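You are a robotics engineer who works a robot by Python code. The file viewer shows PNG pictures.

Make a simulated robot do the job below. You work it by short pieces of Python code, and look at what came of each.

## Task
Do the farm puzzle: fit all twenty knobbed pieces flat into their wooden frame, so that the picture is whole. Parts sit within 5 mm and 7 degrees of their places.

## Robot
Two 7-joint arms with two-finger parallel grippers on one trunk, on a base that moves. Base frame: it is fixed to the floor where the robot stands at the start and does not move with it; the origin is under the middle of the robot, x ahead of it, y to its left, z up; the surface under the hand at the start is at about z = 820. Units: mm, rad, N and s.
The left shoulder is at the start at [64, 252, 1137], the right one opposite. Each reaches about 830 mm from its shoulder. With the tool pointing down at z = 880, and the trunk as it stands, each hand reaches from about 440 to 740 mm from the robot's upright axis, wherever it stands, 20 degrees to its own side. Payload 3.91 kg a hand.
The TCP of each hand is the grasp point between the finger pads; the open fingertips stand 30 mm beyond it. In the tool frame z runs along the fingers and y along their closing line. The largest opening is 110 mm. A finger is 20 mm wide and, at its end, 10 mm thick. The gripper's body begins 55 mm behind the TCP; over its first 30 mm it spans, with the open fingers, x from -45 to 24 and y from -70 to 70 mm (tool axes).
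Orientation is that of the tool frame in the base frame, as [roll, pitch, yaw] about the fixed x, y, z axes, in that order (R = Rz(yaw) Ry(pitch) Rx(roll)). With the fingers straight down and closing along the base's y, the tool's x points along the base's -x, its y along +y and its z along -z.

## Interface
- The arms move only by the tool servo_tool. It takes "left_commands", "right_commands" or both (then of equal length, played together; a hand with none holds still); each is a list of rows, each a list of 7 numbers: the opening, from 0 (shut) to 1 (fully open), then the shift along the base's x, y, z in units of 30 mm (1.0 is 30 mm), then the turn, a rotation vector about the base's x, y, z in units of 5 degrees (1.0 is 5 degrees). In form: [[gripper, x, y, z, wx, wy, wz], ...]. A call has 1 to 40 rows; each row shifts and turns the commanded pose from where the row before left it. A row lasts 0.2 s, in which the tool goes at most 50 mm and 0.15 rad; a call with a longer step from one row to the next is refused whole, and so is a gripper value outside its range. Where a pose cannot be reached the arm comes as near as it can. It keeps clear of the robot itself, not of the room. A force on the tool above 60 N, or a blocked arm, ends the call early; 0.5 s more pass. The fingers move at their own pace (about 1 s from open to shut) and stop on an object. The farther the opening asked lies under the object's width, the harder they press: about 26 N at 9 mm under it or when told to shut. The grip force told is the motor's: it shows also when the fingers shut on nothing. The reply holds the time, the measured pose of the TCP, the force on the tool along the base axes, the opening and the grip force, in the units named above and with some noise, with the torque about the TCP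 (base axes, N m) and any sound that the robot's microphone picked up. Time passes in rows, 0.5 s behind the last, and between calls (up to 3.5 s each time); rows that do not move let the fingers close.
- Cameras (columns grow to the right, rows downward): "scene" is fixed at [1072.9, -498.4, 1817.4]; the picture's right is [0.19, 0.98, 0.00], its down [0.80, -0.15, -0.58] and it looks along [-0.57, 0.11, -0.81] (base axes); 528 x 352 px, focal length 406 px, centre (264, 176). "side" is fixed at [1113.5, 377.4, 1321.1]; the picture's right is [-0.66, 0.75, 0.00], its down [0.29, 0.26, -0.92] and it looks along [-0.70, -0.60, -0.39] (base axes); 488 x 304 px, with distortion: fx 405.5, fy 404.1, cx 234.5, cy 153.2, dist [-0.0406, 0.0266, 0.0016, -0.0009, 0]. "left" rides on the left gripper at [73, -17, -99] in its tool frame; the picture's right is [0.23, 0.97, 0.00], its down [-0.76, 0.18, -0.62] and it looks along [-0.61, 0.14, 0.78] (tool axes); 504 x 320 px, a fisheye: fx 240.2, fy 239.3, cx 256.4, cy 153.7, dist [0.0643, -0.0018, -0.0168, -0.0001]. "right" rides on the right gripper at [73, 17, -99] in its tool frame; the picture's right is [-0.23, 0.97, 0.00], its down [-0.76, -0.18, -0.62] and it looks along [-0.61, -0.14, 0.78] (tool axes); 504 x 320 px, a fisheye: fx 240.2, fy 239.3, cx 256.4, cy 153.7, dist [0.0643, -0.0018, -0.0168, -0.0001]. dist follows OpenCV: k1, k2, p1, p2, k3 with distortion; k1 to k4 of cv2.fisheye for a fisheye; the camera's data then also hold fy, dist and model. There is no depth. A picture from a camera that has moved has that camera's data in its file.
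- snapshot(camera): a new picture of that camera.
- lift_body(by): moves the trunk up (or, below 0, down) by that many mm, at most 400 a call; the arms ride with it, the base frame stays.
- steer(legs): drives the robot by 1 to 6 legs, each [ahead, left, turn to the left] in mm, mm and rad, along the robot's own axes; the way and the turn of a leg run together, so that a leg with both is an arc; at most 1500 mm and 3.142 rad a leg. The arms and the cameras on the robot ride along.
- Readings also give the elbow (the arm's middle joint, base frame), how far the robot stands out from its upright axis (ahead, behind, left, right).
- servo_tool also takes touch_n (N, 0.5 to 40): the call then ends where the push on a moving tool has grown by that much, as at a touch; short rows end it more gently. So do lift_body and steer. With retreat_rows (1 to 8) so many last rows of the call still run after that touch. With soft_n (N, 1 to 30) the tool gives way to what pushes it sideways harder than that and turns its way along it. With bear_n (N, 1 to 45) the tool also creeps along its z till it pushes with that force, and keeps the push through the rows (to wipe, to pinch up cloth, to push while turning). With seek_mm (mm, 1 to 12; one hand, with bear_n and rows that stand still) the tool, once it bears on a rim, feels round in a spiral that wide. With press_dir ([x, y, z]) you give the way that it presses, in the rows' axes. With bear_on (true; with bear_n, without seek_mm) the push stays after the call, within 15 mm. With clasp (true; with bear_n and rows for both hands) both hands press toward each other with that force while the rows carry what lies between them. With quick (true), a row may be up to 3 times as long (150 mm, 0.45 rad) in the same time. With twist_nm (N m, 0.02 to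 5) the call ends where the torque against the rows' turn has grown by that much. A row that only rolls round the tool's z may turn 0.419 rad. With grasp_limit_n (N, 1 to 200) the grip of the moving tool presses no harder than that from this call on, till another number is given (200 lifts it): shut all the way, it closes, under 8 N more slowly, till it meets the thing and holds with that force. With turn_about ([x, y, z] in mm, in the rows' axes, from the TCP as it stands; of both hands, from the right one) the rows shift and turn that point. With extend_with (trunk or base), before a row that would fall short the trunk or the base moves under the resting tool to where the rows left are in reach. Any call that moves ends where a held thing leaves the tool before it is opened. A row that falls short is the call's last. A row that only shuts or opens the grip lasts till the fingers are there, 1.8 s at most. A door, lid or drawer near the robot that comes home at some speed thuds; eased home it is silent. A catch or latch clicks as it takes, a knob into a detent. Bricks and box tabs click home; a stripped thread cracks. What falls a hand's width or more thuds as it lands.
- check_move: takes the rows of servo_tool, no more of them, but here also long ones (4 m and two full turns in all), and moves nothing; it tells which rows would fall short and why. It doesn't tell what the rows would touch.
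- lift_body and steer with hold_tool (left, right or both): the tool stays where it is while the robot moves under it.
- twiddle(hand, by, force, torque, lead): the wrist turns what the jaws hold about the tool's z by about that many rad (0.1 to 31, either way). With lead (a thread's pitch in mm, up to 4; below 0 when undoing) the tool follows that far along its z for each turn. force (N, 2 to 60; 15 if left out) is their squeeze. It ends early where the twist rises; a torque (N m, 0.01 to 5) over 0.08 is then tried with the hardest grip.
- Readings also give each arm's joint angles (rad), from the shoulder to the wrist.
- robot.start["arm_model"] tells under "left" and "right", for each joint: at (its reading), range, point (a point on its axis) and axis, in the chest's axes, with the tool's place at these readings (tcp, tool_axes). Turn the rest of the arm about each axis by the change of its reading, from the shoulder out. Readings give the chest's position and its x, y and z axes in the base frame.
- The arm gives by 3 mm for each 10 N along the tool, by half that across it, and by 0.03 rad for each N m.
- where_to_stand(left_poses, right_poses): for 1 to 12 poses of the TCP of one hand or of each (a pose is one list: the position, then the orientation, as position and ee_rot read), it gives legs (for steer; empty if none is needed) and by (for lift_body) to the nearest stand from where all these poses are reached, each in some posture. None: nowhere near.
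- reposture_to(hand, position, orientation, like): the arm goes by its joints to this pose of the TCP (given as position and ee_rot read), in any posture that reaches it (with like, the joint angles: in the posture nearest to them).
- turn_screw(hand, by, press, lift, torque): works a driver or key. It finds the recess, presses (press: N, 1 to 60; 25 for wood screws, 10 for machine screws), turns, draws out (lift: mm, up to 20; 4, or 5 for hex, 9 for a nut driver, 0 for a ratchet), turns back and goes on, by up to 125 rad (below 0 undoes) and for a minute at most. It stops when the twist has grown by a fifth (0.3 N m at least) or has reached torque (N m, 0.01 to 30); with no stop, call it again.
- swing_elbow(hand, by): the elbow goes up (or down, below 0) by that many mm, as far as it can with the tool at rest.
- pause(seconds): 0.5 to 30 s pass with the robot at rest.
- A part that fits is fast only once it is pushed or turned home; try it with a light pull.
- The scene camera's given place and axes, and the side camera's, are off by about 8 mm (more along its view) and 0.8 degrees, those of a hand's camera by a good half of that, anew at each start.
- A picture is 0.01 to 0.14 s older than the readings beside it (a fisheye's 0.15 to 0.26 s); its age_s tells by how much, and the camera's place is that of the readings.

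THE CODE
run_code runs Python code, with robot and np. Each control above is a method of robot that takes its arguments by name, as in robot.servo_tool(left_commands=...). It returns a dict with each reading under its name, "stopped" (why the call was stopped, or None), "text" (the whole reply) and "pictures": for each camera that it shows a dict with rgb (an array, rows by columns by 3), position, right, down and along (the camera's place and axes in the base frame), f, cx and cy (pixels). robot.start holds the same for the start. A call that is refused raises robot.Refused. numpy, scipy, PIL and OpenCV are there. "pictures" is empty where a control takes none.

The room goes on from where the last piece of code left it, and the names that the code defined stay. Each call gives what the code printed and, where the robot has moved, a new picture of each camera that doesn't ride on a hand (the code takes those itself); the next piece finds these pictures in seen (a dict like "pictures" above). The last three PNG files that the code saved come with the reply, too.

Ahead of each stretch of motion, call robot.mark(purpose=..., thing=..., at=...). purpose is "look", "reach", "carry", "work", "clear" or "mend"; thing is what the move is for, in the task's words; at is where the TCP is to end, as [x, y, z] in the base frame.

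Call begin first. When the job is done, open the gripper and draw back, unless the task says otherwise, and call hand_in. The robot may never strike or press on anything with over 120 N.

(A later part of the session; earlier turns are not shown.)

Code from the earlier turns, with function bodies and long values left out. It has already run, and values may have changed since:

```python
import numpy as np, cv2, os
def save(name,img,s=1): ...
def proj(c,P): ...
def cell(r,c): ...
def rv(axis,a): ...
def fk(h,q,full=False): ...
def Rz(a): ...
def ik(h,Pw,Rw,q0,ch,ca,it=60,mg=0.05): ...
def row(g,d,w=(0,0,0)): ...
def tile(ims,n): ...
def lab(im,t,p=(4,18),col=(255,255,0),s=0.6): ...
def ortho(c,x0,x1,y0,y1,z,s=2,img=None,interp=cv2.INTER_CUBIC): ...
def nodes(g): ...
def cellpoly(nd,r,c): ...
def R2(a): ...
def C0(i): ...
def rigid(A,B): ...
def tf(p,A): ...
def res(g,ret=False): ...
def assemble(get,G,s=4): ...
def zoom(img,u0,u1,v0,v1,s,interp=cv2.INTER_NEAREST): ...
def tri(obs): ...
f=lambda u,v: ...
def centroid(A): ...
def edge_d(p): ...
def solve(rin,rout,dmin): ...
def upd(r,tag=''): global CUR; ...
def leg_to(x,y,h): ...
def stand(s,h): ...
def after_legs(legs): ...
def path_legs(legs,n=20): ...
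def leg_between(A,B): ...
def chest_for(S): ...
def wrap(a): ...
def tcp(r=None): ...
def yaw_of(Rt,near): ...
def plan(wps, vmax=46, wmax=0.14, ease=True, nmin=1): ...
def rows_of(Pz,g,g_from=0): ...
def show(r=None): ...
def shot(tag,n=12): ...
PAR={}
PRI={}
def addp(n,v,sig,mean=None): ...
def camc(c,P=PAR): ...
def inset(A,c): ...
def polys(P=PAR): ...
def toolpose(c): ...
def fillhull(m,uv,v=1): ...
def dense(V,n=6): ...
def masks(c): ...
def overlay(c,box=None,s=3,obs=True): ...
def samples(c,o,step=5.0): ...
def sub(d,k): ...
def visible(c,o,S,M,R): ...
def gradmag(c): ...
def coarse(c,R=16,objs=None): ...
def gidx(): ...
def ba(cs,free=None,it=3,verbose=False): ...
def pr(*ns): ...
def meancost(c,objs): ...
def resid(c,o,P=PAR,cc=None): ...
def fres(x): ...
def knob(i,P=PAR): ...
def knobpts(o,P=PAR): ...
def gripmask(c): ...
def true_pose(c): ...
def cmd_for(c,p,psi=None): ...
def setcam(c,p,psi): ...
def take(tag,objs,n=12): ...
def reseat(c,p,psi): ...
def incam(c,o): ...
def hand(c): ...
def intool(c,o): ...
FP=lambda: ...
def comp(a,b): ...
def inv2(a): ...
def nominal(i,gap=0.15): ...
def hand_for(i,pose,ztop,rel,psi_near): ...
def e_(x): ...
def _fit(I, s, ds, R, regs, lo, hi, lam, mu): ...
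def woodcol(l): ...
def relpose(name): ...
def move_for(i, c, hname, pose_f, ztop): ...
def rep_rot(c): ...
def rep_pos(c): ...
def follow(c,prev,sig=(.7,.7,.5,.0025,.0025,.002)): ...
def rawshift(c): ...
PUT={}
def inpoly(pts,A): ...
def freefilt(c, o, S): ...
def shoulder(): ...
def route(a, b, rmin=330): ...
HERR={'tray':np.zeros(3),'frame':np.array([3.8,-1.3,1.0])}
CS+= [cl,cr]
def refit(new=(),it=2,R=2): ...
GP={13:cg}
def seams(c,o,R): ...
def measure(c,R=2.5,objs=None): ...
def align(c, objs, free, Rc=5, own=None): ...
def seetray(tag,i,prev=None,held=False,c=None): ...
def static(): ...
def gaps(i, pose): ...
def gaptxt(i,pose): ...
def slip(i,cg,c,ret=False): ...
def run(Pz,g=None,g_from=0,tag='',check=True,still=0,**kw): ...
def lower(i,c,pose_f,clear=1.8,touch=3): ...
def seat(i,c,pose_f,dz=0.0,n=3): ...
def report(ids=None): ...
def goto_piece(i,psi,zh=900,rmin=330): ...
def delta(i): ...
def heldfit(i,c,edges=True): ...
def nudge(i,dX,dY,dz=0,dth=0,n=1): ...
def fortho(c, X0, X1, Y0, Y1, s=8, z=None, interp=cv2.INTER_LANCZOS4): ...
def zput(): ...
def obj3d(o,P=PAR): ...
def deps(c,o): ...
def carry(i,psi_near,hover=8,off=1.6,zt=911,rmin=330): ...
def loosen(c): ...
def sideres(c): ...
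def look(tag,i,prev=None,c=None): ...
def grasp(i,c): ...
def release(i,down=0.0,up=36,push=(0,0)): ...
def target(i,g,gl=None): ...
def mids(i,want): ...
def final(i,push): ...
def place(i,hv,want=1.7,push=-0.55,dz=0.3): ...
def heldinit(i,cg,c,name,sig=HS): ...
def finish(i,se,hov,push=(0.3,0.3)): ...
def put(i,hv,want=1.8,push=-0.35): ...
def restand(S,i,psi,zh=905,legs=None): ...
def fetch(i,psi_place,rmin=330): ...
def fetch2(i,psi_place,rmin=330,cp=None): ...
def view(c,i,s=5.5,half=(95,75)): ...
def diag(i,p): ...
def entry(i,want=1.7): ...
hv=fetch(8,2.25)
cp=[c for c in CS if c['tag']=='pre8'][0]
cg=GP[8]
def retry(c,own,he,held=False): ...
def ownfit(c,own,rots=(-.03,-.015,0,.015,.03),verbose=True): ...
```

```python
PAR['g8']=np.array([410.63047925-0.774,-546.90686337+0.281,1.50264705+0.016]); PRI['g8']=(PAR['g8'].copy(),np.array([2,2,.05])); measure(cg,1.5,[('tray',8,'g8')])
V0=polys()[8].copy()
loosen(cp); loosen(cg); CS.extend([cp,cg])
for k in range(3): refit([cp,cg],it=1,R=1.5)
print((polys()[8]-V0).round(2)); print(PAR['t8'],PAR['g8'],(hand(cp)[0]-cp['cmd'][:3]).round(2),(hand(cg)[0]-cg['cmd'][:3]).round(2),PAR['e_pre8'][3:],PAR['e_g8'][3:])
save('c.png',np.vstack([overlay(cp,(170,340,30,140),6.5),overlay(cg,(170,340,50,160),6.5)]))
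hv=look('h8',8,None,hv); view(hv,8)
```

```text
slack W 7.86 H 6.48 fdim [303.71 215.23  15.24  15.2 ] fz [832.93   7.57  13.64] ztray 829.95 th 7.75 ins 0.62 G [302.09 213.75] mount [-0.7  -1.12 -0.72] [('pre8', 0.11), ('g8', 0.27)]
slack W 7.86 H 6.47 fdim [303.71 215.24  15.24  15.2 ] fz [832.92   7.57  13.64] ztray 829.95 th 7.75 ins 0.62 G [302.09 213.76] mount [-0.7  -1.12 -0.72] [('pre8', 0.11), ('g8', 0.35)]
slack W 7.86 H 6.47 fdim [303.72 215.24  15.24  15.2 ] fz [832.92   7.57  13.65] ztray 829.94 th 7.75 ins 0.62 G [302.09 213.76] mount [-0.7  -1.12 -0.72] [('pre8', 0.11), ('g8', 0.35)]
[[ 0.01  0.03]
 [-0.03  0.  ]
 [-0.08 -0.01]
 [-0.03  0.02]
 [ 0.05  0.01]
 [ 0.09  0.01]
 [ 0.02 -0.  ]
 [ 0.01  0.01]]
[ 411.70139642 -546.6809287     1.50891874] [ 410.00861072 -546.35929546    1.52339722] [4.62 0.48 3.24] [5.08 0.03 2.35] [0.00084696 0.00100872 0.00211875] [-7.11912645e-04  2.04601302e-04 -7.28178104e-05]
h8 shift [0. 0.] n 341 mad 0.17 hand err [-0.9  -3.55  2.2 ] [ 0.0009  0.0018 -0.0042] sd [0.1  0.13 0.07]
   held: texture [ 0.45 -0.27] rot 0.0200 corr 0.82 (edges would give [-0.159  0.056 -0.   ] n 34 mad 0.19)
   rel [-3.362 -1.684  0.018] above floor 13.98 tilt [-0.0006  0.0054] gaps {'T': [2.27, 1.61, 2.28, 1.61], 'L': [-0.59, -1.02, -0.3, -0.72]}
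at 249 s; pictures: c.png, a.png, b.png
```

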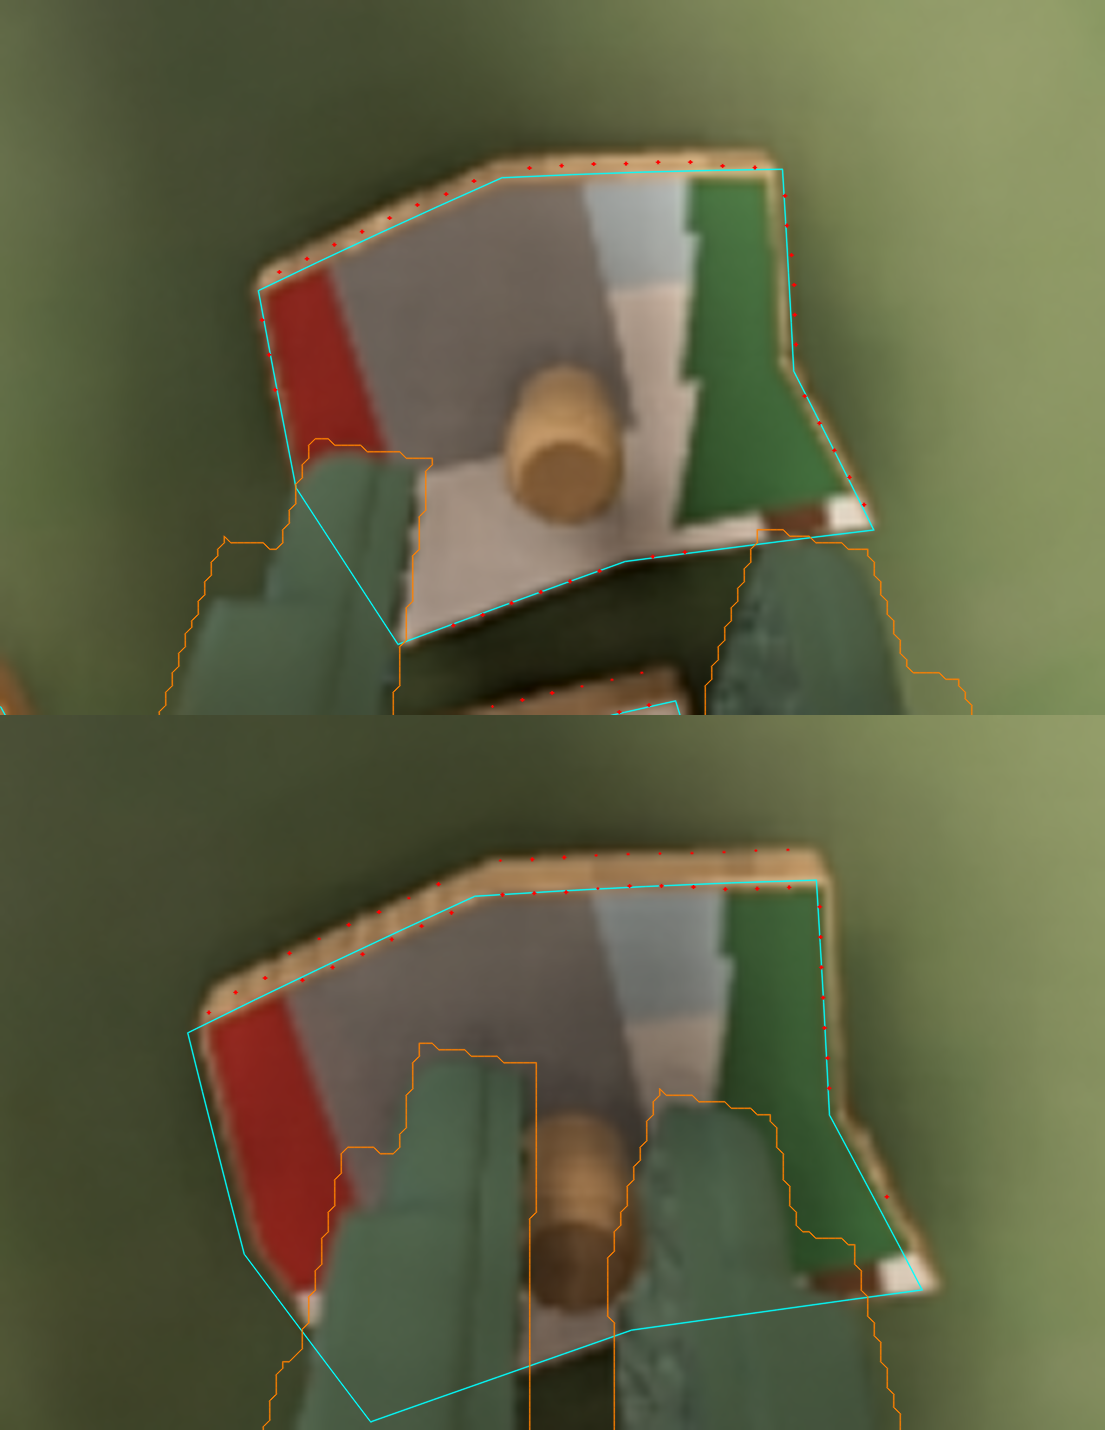

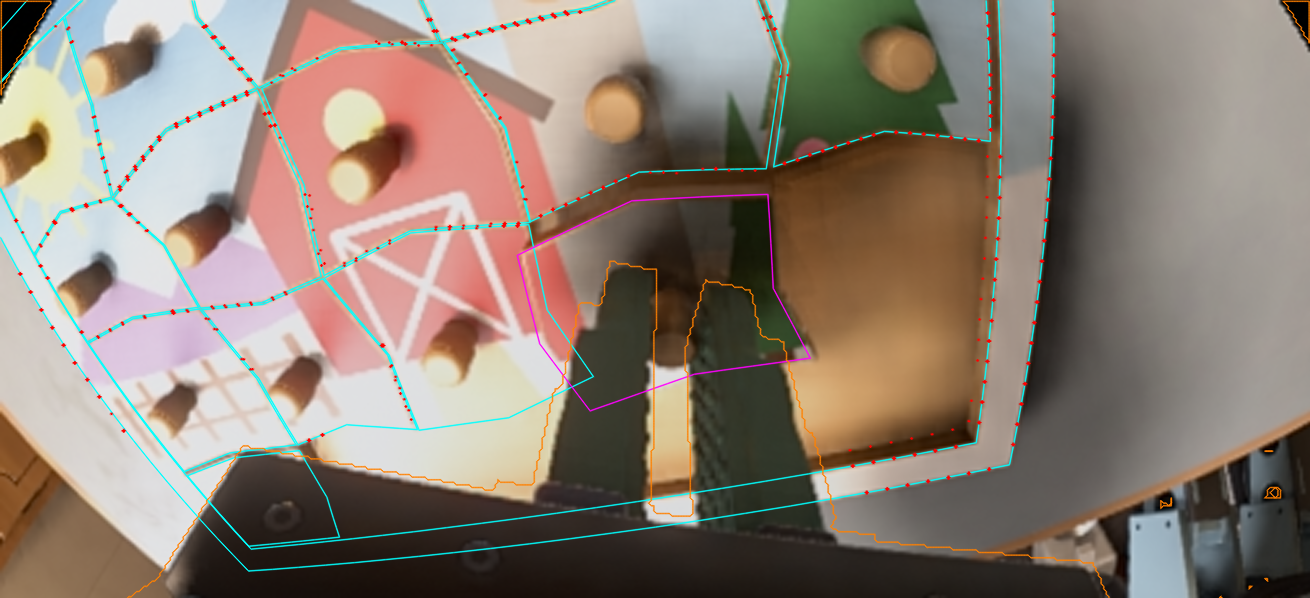

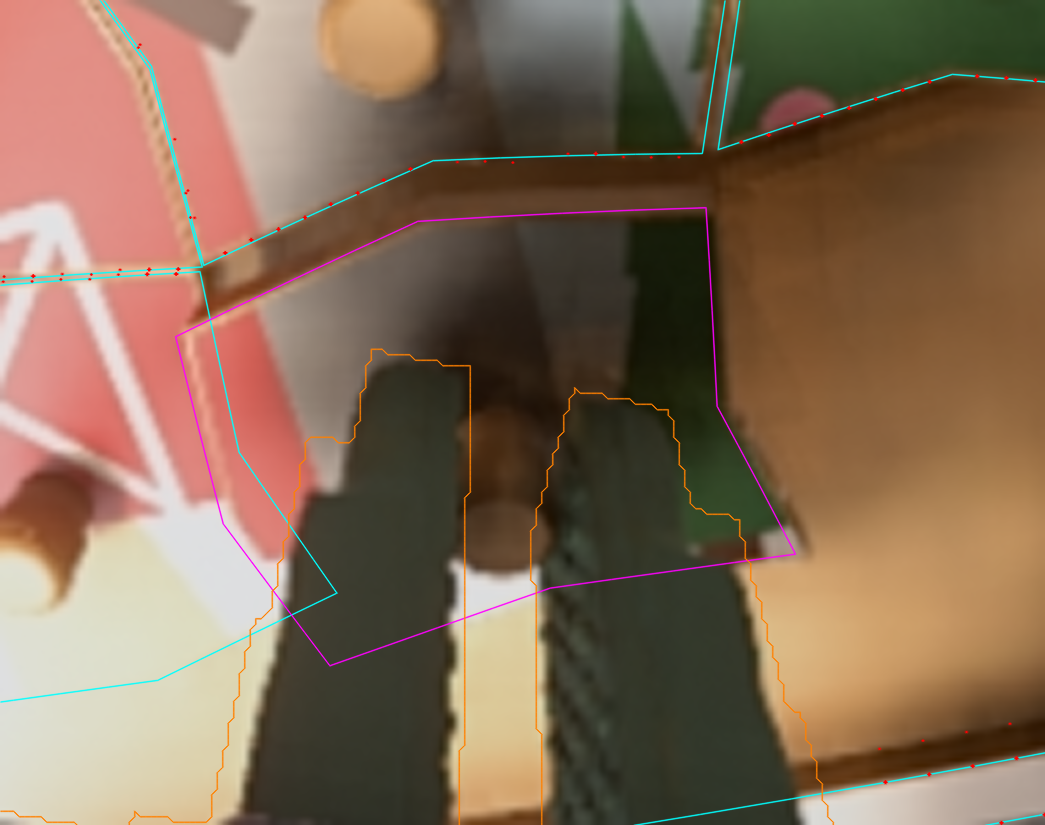

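```python
from scipy.ndimage import map_coordinates, gaussian_filter
from scipy.optimize import least_squares
from matplotlib.path import Path as MPath
```

```text
Traceback (most recent call last):
  File "code80", line 3, in <module>
    from matplotlib.path import Path as MPath
ModuleNotFoundError: No module named 'matplotlib'
at 249 s; pictures: none, as the robot has not moved
```

```python
def printfit(i,cp,cg):
    A=polys()[i]; lo=A.min(0); g=np.stack(np.meshgrid(np.arange(lo[0],A[:,0].max(),.5),np.arange(lo[1],A[:,1].max(),.5)),-1).reshape(-1,2)
    cnt=A.astype(np.float32).reshape(-1,1,2); g=g[[cv2.pointPolygonTest(cnt,(float(a),float(b)),True)>-0.3 for a,b in g]]
    z=PAR['ztray'][0]+PAR['th'][0]; z=obj3d(('tray',i,'t%d'%i))[0][0,2]
    uv=lambda c,p,q:proj(camc(c),np.c_[tf(p,q),np.full(len(q),z)])
    ok=np.ones(len(g),bool)
    for c in (cp,cg):
        m=cv2.dilate(masks(c)[0],np.ones((5,5),np.uint8)); p=np.round(uv(c,PAR['t%d'%i],g)).astype(int); ok&=m[p[:,1],p[:,0]]==0
    g=g[ok]
    def ft(I,s):
        I=np.log(cv2.GaussianBlur(np.asarray(I,np.float32),(0,0),s)+12); return I-cv2.GaussianBlur(I,(0,0),s*4)
    IA=ft(cp['rgb'],.7); IB=ft(cg['rgb'],.95); smp=lambda I,p:np.stack([map_coordinates(I[...,k],[p[:,1],p[:,0]],order=1) for k in range(3)],1).ravel()
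    a=smp(IA,uv(cp,PAR['t%d'%i],g)); best=None
    for dx in (-1,0,1):
        for dy in (-1,0,1):
            r=least_squares(lambda p:smp(IB,uv(cg,p,g))-a,PAR['t%d'%i]+[dx,dy,0],x_scale=[1,1,.03],diff_step=None,loss='soft_l1',f_scale=.05)
            if best is None or r.cost<best.cost: best=r
    print('print fit',len(g),(best.x-PAR['t%d'%i]).round(3),'corr %.2f'%np.corrcoef(a,a+best.fun)[0,1]); return best.x
own=('tray',8,'g8'); cg['ob'].pop(own); refit([],it=1)
p=printfit(8,cp,cg); PAR['g8']=p; PRI['g8']=(p.copy(),np.array([.1,.1,.003]))
save('c.png',overlay(cg,(170,340,50,160),6.5))
hv=look('h8',8,None,hv); view(hv,8)
```

```text
slack W 7.86 H 6.47 fdim [303.74 215.25  15.24  15.2 ] fz [832.92   7.57  13.65] ztray 829.91 th 7.73 ins 0.62 G [302.11 213.77] mount [-0.69 -1.11 -0.73] []
print fit 4624 [ 0.543  0.422 -0.003] corr 0.95
h8 shift [0. 0.] n 342 mad 0.17 hand err [-0.89 -3.54  2.21] [ 0.0009  0.0018 -0.0042] sd [0.1  0.13 0.07]
   held: texture [ 0.42 -0.16] rot 0.0214 corr 0.90 (edges would give [-0.021  0.353  0.002] n 49 mad 0.15)
   rel [-3.504e+00 -3.134e+00  1.000e-03] above floor 13.13 tilt [0.0001 0.0064] gaps {'T': [2.38, 2.22, 2.14, 1.98], 'L': [0.48, 0.47, 1.09, 1.09]}
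at 249 s; pictures: c.png, a.png, b.png
```

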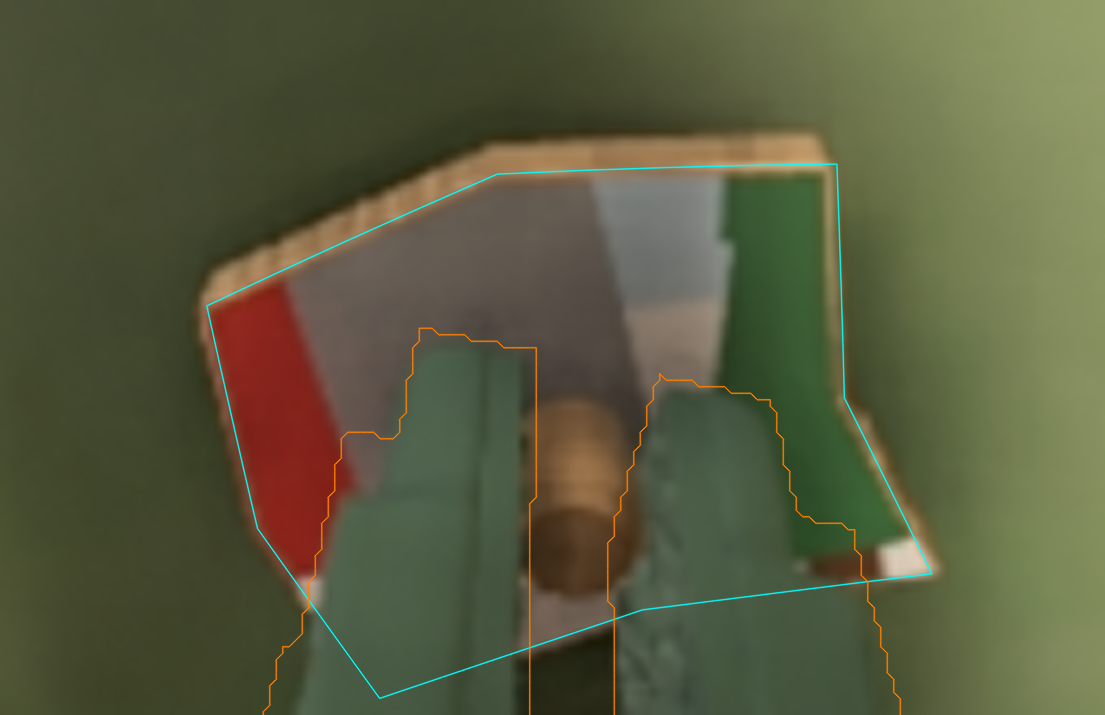

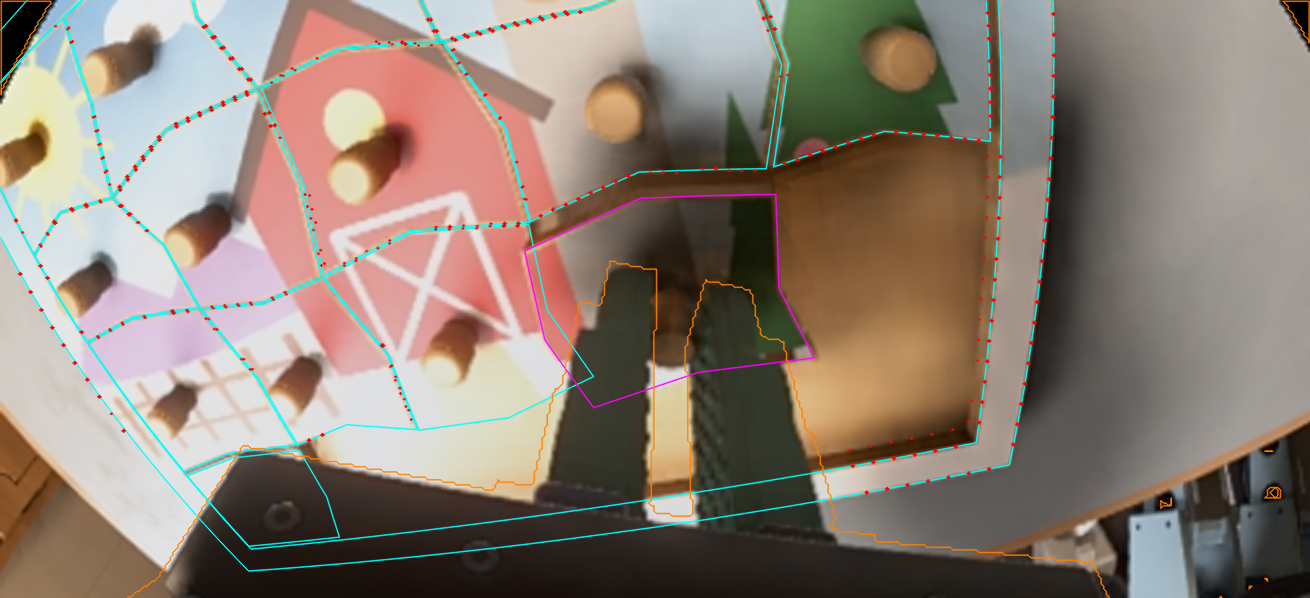

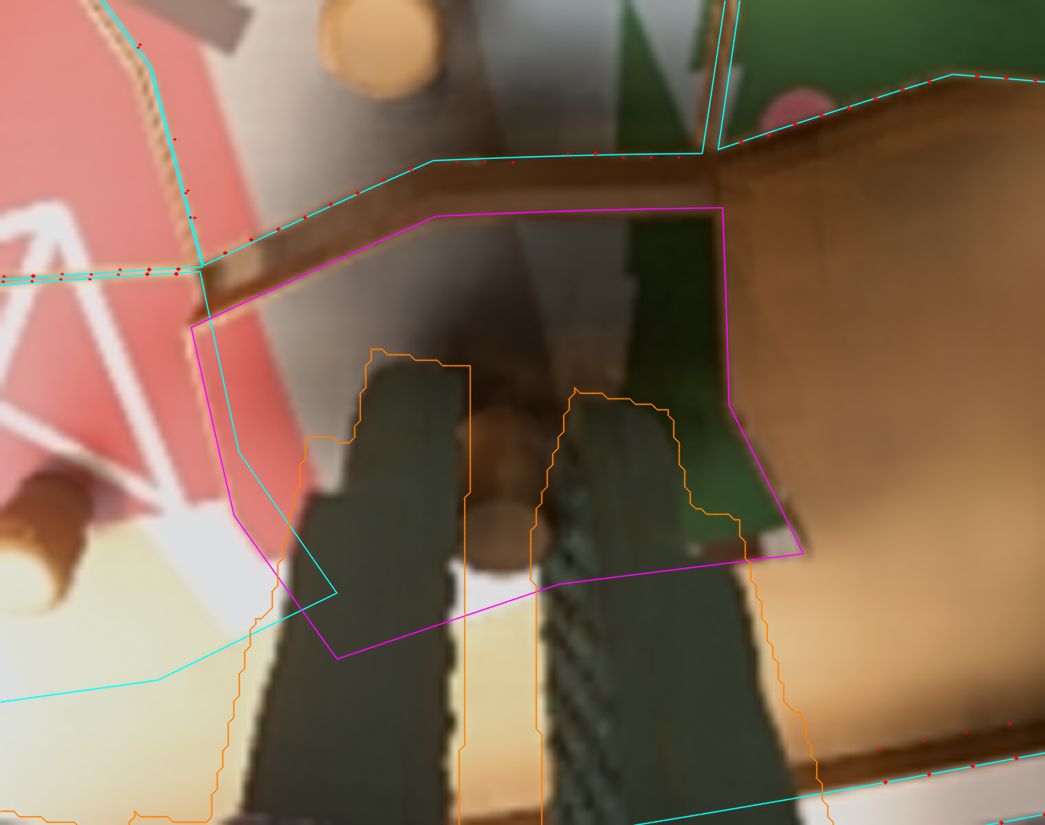

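```python
def printfit(i,cp,cg,apply=True):
    A=polys()[i]; lo=A.min(0); g=np.stack(np.meshgrid(np.arange(lo[0],A[:,0].max(),.5),np.arange(lo[1],A[:,1].max(),.5)),-1).reshape(-1,2)
    cnt=A.astype(np.float32).reshape(-1,1,2); g=g[[cv2.pointPolygonTest(cnt,(float(a),float(b)),True)>-0.3 for a,b in g]]
    z=obj3d(('tray',i,'t%d'%i))[0][0,2]; C={id(c):camc(c) for c in (cp,cg)}
    uv=lambda c,p,q,dz=0:proj(C[id(c)],np.c_[tf(p,q),np.full(len(q),z+dz)])
    ok=np.ones(len(g),bool)
    for c in (cp,cg):
        m=cv2.dilate(masks(c)[0],np.ones((5,5),np.uint8)); p=np.round(uv(c,PAR['t%d'%i],g)).astype(int); ok&=m[p[:,1],p[:,0]]==0
    g=g[ok]
    def ft(I,s):
        I=np.log(cv2.GaussianBlur(np.asarray(I,np.float32),(0,0),s)+12); return I-cv2.GaussianBlur(I,(0,0),s*4)
    IA=ft(cp['rgb'],.7); IB=ft(cg['rgb'],.95); smp=lambda I,p:np.stack([map_coordinates(I[...,k],[p[:,1],p[:,0]],order=1) for k in range(3)],1).ravel()
    a=smp(IA,uv(cp,PAR['t%d'%i],g)); best=None
    for dx in (-1,0,1):
        for dy in (-1,0,1):
            r=least_squares(lambda p:smp(IB,uv(cg,p[:3],g,p[3]))-a,np.r_[PAR['t%d'%i]+[dx,dy,0],0.0],x_scale=[1,1,.03,1],loss='soft_l1',f_scale=.05)
            if best is None or r.cost<best.cost: best=r
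    print('print fit',len(g),(best.x[:3]-PAR['t%d'%i]).round(3),'dz %.2f'%best.x[3],'corr %.2f'%np.corrcoef(a,a+best.fun)[0,1]); return best.x
x=printfit(8,cp,cg)
for j in (12,4,16,9):
    y=printfit(j,[c for c in CS if c['tag']=='pre%d'%j][0],GP[j]); print('   edges gave',(PAR['g%d'%j]-PAR['t%d'%j]).round(3))
```

```text
print fit 4632 [ 0.642  0.971 -0.001] dz 1.51 corr 0.97
print fit 5935 [-0.348  0.066  0.001] dz 0.02 corr 0.99
   edges gave [-0.412  0.046 -0.002]
print fit 4919 [0.114 0.018 0.001] dz 0.12 corr 0.97
   edges gave [ 0.034 -0.017  0.001]
print fit 3605 [-0.201  0.227 -0.003] dz -0.06 corr 0.97
   edges gave [ 0.028  0.272 -0.006]
print fit 4674 [ 0.615 -0.469 -0.001] dz -0.01 corr 0.98
   edges gave [ 0.718 -0.377  0.001]
at 249 s; pictures: none, as the robot has not moved
```

```python
def applyprint(i,cg,x):
    CS[:]=[c for c in CS if c is not cg]
    n='e_'+cg['tag']; PAR[n][2]-=x[3]; PAR[n][:2]-=x[:2]-PAR['t%d'%i][:2]; PAR['g%d'%i]=np.r_[PAR['t%d'%i][:2],x[2]]
    PRI[n]=(PAR[n].copy(),np.array([.01,.01,.01,1e-4,1e-4,1e-4])); PRI['g%d'%i]=(PAR['g%d'%i].copy(),np.array([.01,.01,1e-4]))
applyprint(8,cg,x); print(printfit(8,cp,cg)); HERR['tray']=hand(cp)[0]-cp['cmd'][:3]
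hv=look('h8',8,None,hv); view(hv,8); save('c.png',overlay(cg,(170,340,50,160),6.5))
assert 14<PAR['h8'][3]-zput()<15.5
rl=put(8,hv)
```

```text
print fit 4757 [-0.007 -0.    -0.001] dz 0.00 corr 0.97
[ 4.11694312e+02 -5.46660032e+02  1.50792999e+00  4.19038972e-03]
h8 shift [0. 0.] n 342 mad 0.17 hand err [-0.89 -3.54  2.21] [ 0.0009  0.0018 -0.0042] sd [0.1  0.13 0.07]
   held: texture [ 0.31 -0.09] rot 0.0176 corr 0.90 (edges would give [0.004 0.287 0.003] n 55 mad 0.20)
   rel [-3.063e+00 -3.174e+00  3.000e-03] above floor 14.64 tilt [0.0001 0.0064] gaps {'T': [2.0, 1.78, 1.7, 1.48], 'L': [0.66, 0.6, 1.08, 1.02]}
   entry gaps {'T': [2.31, 2.22, 1.67, 1.58], 'L': [1.61, 1.66, 2.18, 2.22]} diagonal {15: 2.49, 16: 2.06}
tcp [514.  -70.7 870.9] psi 2.2516 tilt [-0.0039  0.0007] | cmd [515.45 -71.73 867.63] 2.2527 F [-0.2, 0.4, -0.9] open 11.7 25.4 q [ 1.46  1.93 -1.46  1.7  -1.42  1.12 -0.42]
l8 shift [-1. -1.] n 343 mad 0.18 hand err [-1.07 -4.7   2.7 ] [-0.0011  0.0027 -0.0034] sd [0.09 0.11 0.06]
   held: texture [ 0.15 -0.08] rot 0.0128 corr 0.90 
   rel [-3.023e+00 -5.479e+00 -5.000e-03] above floor 2.69 tilt [-0.0012  0.0065] gaps {'T': [2.24, 2.27, 1.22, 1.24], 'L': [2.76, 2.91, 3.32, 3.47]}
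   seat step [2.0096636 3.5347757] [-2.7875  0.0043]
tcp [516.9 -70.2 868.8] psi 2.2556 tilt [-0.0036 -0.0029] | cmd [518.79 -69.4  864.84] 2.2570 F [-2.3, -1.7, 1.9] open 11.7 26.2 q [ 1.46  1.92 -1.46  1.68 -1.41  1.12 -0.43]
   force in frame axes [-2.3 -2.6] 1.93 torque [-0.06, 0.1, -0.04]
s8 shift [-1.5  0. ] n 348 mad 0.17 hand err [-1.78 -4.67  3.37] [-0.0008  0.0015 -0.0031] sd [0.09 0.11 0.06]
   held: texture [ 0.16 -0.12] rot 0.0156 corr 0.91 
   rel [-1.705e+00 -2.363e+00  2.000e-03] above floor 0.56 tilt [-0.0028  0.0082] gaps {'T': [0.48, 0.3, 0.5, 0.32], 'L': [0.16, 0.14, 0.09, 0.07]}
r8 shift [0.  0.5] n 361 mad 0.17 hand err [-0.38 -4.26  4.49] [-0.0002  0.0044 -0.0051] sd [0.12 0.15 0.08]
slack W 7.92 H 6.48 fdim [303.81 215.24  15.21  15.2 ] fz [832.92   7.58  13.71] ztray 829.95 th 7.73 ins 0.63 G [302.18 213.79] mount [-0.71 -1.13 -0.72] [('r8', 0.15)]
  P4 [-1.86  -1.771  0.002] {'T': [0.58, 0.67, 0.68, 0.77], 'R': [0.62, 0.53, 0.52, 0.43], 'L': [0.83, 0.84, 0.78, 0.79]}
  P12 [-1.807e+00 -2.293e+00 -1.000e-03] {'T': [0.57, 0.52, 0.65, 0.6], 'R': [-0.28, -0.09, -0.23, -0.05], 'L': [0.43, 0.52, 0.53, 0.62]}
  P8 [-2.086 -2.114  0.007] {'T': [0.88, 0.56, 0.94, 0.62], 'L': [-0.05, -0.24, -0.09, -0.28]}
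at 254 s; pictures: scene, side, a.png, b.png, d.png
```

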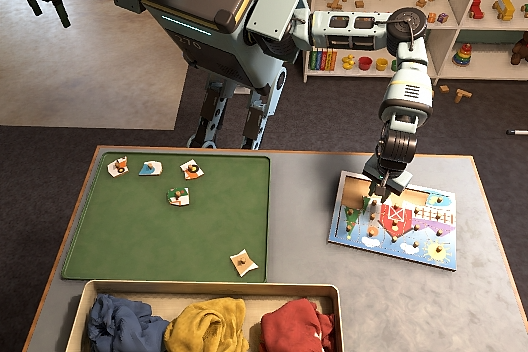

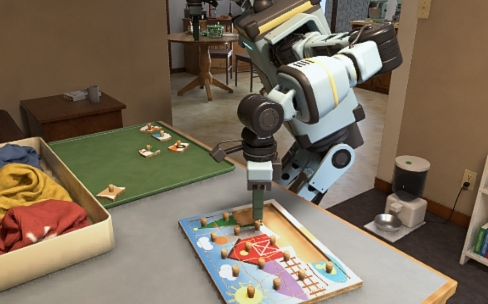

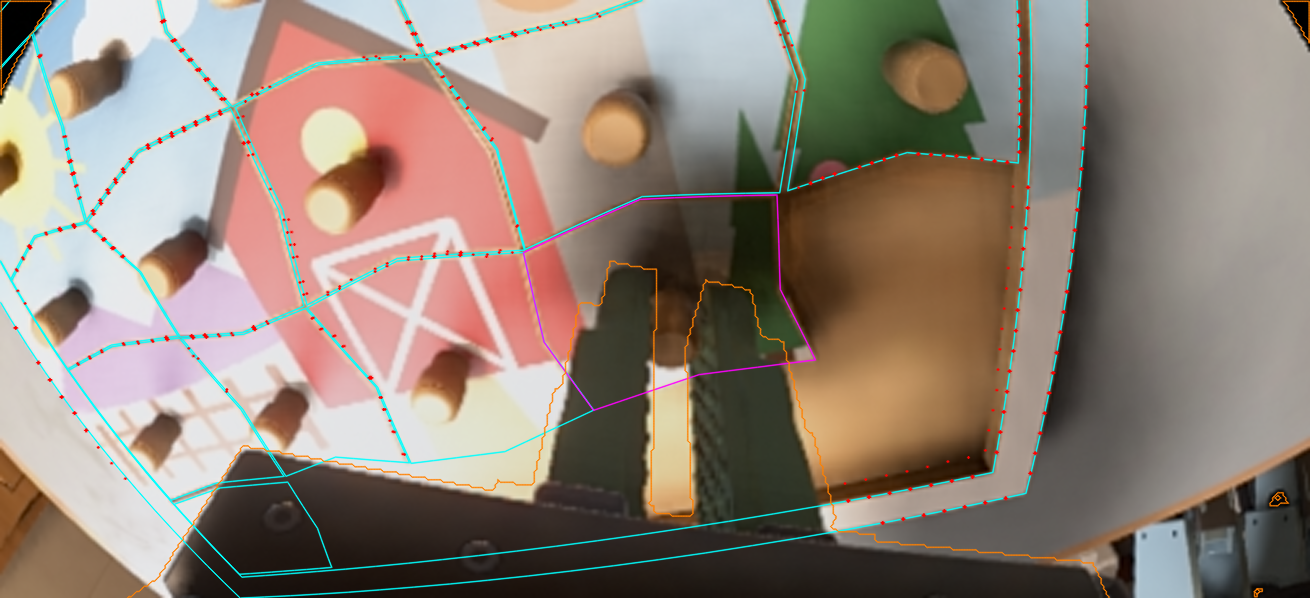

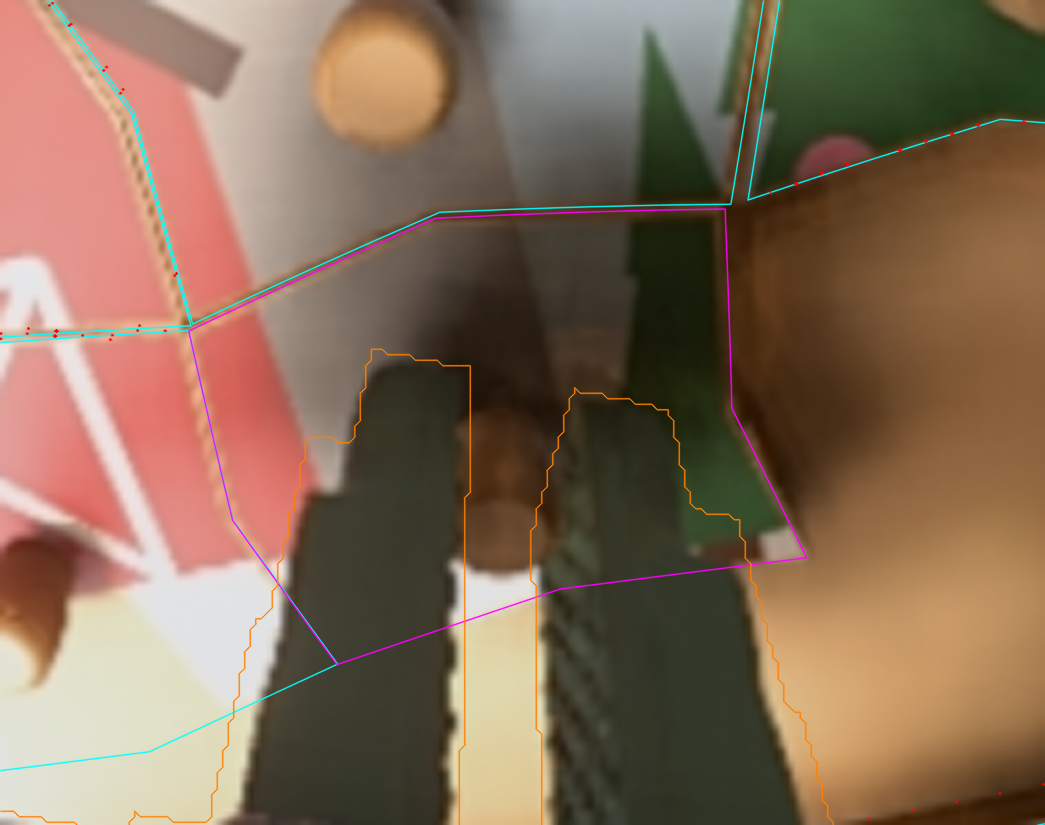

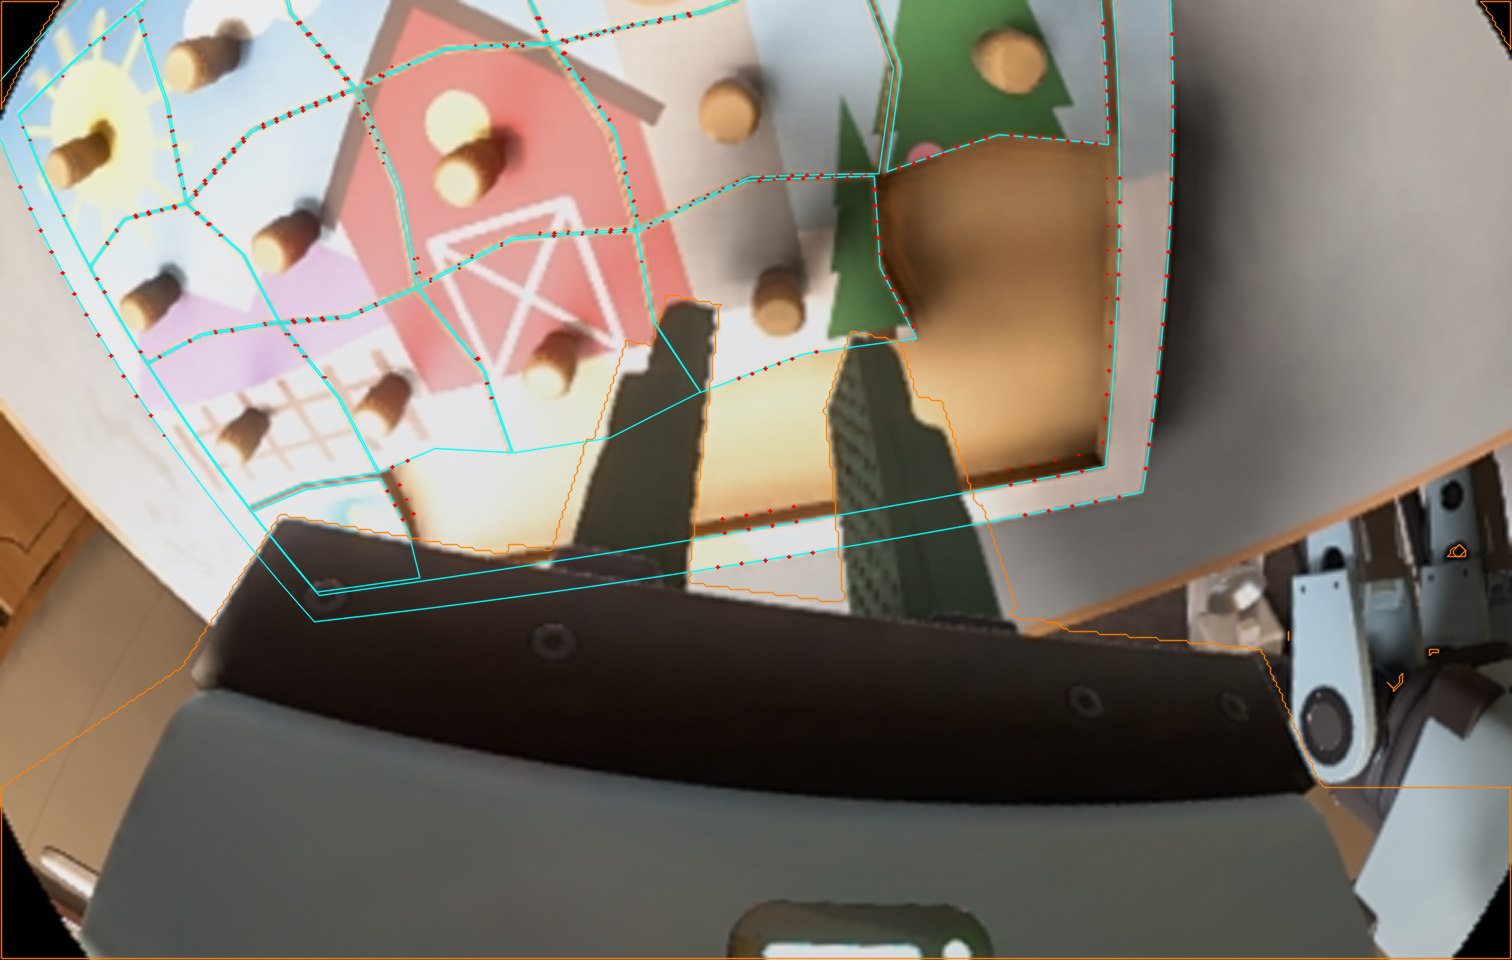

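```python
EP=[0]
def reepoch(cs,ids,sig=(.5,.5,.004)):
    EP[0]+=1; new=[]
    for j in ids:
        old=PUT[j]; n='p%d_%d'%(j,EP[0]); addp(n,PAR[old[2]].copy(),list(sig)); PUT[j]=('put',j,n); new.append(n)
        for c in cs:
            if old in c['objs']: c['objs']=[PUT[j] if o==old else o for o in c['objs']]; c['ob'].pop(old,None)
    p0={n:PAR[n].copy() for n in new}
    for R in (2,1.5,1.5):
        for c in cs: measure(c,R,[o for o in c['objs'] if o[0]!='held'])
        ba(cs,new+['e_'+c['tag'] for c in cs])
    print({n:(PAR[n]-p0[n]).round(3).tolist() for n in new},[round(float(np.median(np.abs(np.concatenate([resid(c,o) for o in c['ob']])))),2) for c in cs])
reepoch([rl],[15,9,16,12,8,4]); refit([rl],it=1,R=1.5); report([15,9,16,4,12,8]); save('d.png',overlay(rl,(100,400,0,150),5))
```

```text
{'p15_1': [0.353, -0.791, -0.001], 'p9_1': [-0.174, -0.754, -0.0], 'p16_1': [0.09, -0.056, 0.001], 'p12_1': [-0.101, -1.001, -0.003], 'p8_1': [-0.006, 0.065, 0.002], 'p4_1': [-0.027, 0.16, -0.0]} [0.13]
slack W 7.93 H 6.48 fdim [303.82 215.25  15.21  15.2 ] fz [832.91   7.58  13.71] ztray 829.95 th 7.73 ins 0.64 G [302.26 213.86] mount [-0.71 -1.13 -0.72] [('r8', 0.13)]
  P15 [-8.050e-01 -3.487e+00 -3.000e-03] {'T': [0.11, 0.15, -0.22, -0.19], 'R': [0.23, 0.2, 0.33, 0.31], 'B': [1.18, 1.18, 1.18, 1.18], 'L': [1.66, 1.91, 2.02, 2.27]}
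  P9 [-1.489 -3.786 -0.004] {'T': [0.6, 0.71, 0.93, 1.04], 'R': [0.91, 1.13, 0.94, 1.15], 'B': [0.52, 0.93, 0.2, 0.61], 'L': [0.31, 0.34, 0.2, 0.23]}
  P16 [-1.196e+00 -4.815e+00  4.000e-03] {'T': [0.73, 0.47, 0.28, 0.02], 'R': [3.19, 3.1, 3.1, 3.01], 'L': [1.16, 0.95, 1.13, 0.92]}
  P4 [-1.905 -1.641  0.002] {'T': [0.65, 0.74, 0.71, 0.8], 'R': [1.78, 1.62, 1.65, 1.48], 'L': [0.71, 0.71, 0.65, 0.65]}
  P12 [-1.983e+00 -3.310e+00 -3.000e-03] {'T': [1.18, 1.18, 1.18, 1.18], 'R': [-1.5, -1.19, -1.26, -0.95], 'L': [1.48, 1.65, 1.62, 1.79]}
  P8 [-2.092 -2.032  0.009] {'T': [0.58, 0.17, 0.91, 0.49], 'L': [-0.95, -1.26, -1.2, -1.51]}
at 254 s; pictures: d.png
```

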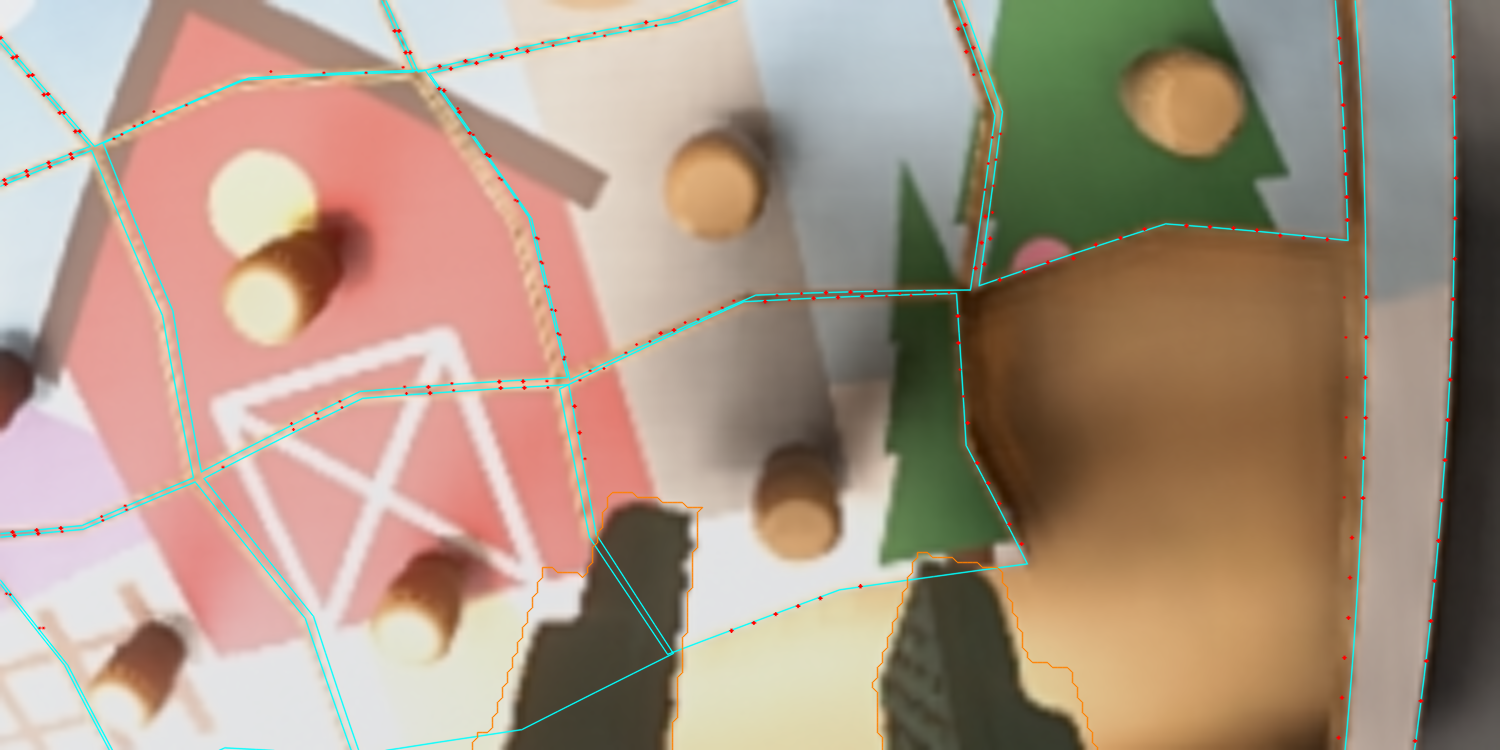

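```python
for j,d in {15:.7,9:.7,12:.5,16:0,8:0,4:0}.items():
    n=PUT[j][2]; PAR[n]=PAR['p%d'%j]+[0,d,0]; PRI[n]=(PAR[n].copy(),np.array([.4,.4,.004]))
new=[PUT[j][2] for j in (15,9,16,12,8,4)]
for R in (1.0,1.0,1.0): measure(rl,R); ba([rl],new+['e_r8'])
refit([rl],it=1,R=1.0); report([3,15,9,16,4,12,8]); save('d.png',overlay(rl,(100,400,0,150),5))
```

```text
slack W 7.93 H 6.48 fdim [303.81 215.24  15.2   15.2 ] fz [832.92   7.58  13.72] ztray 829.95 th 7.73 ins 0.64 G [302.24 213.85] mount [-0.71 -1.13 -0.72] [('r8', 0.13)]
  P3 [-1.19  -1.472  0.006] {'T': [0.79, 0.66, 0.76, 0.64], 'R': [0.51, 0.33, 0.33, 0.16], 'B': [0.84, 0.74, 0.78, 0.69], 'L': [0.67, 0.61, 0.53, 0.47]}
  P15 [-8.760e-01 -1.806e+00 -1.000e-03] {'T': [0.22, 0.19, 0.35, 0.32], 'R': [0.59, 0.52, 0.63, 0.56], 'B': [0.89, 0.89, 0.92, 0.92], 'L': [0.15, 0.33, 0.33, 0.51]}
  P9 [-1.328 -2.411 -0.003] {'T': [0.58, 0.66, 0.61, 0.68], 'R': [2.36, 2.5, 2.35, 2.49], 'B': [0.52, 0.88, 0.72, 1.08], 'L': [0.56, 0.63, 0.52, 0.59]}
  P16 [-1.195e+00 -4.870e+00  2.000e-03] {'T': [0.69, 0.48, 0.26, 0.05], 'R': [3.1, 3.05, 3.05, 3.0], 'L': [2.5, 2.36, 2.5, 2.36]}
  P4 [-1.94  -1.58   0.002] {'T': [0.69, 0.78, 0.74, 0.84], 'R': [0.4, 0.32, 0.26, 0.19], 'L': [0.64, 0.65, 0.58, 0.6]}
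  P12 [-1.779 -1.859 -0.   ] {'T': [0.92, 0.92, 0.89, 0.89], 'R': [0.18, 0.41, 0.2, 0.42], 'L': [0.19, 0.26, 0.32, 0.4]}
  P8 [-2.153 -2.158  0.008] {'T': [1.07, 0.71, 0.88, 0.51], 'L': [0.42, 0.19, 0.4, 0.18]}
at 254 s; pictures: d.png
```

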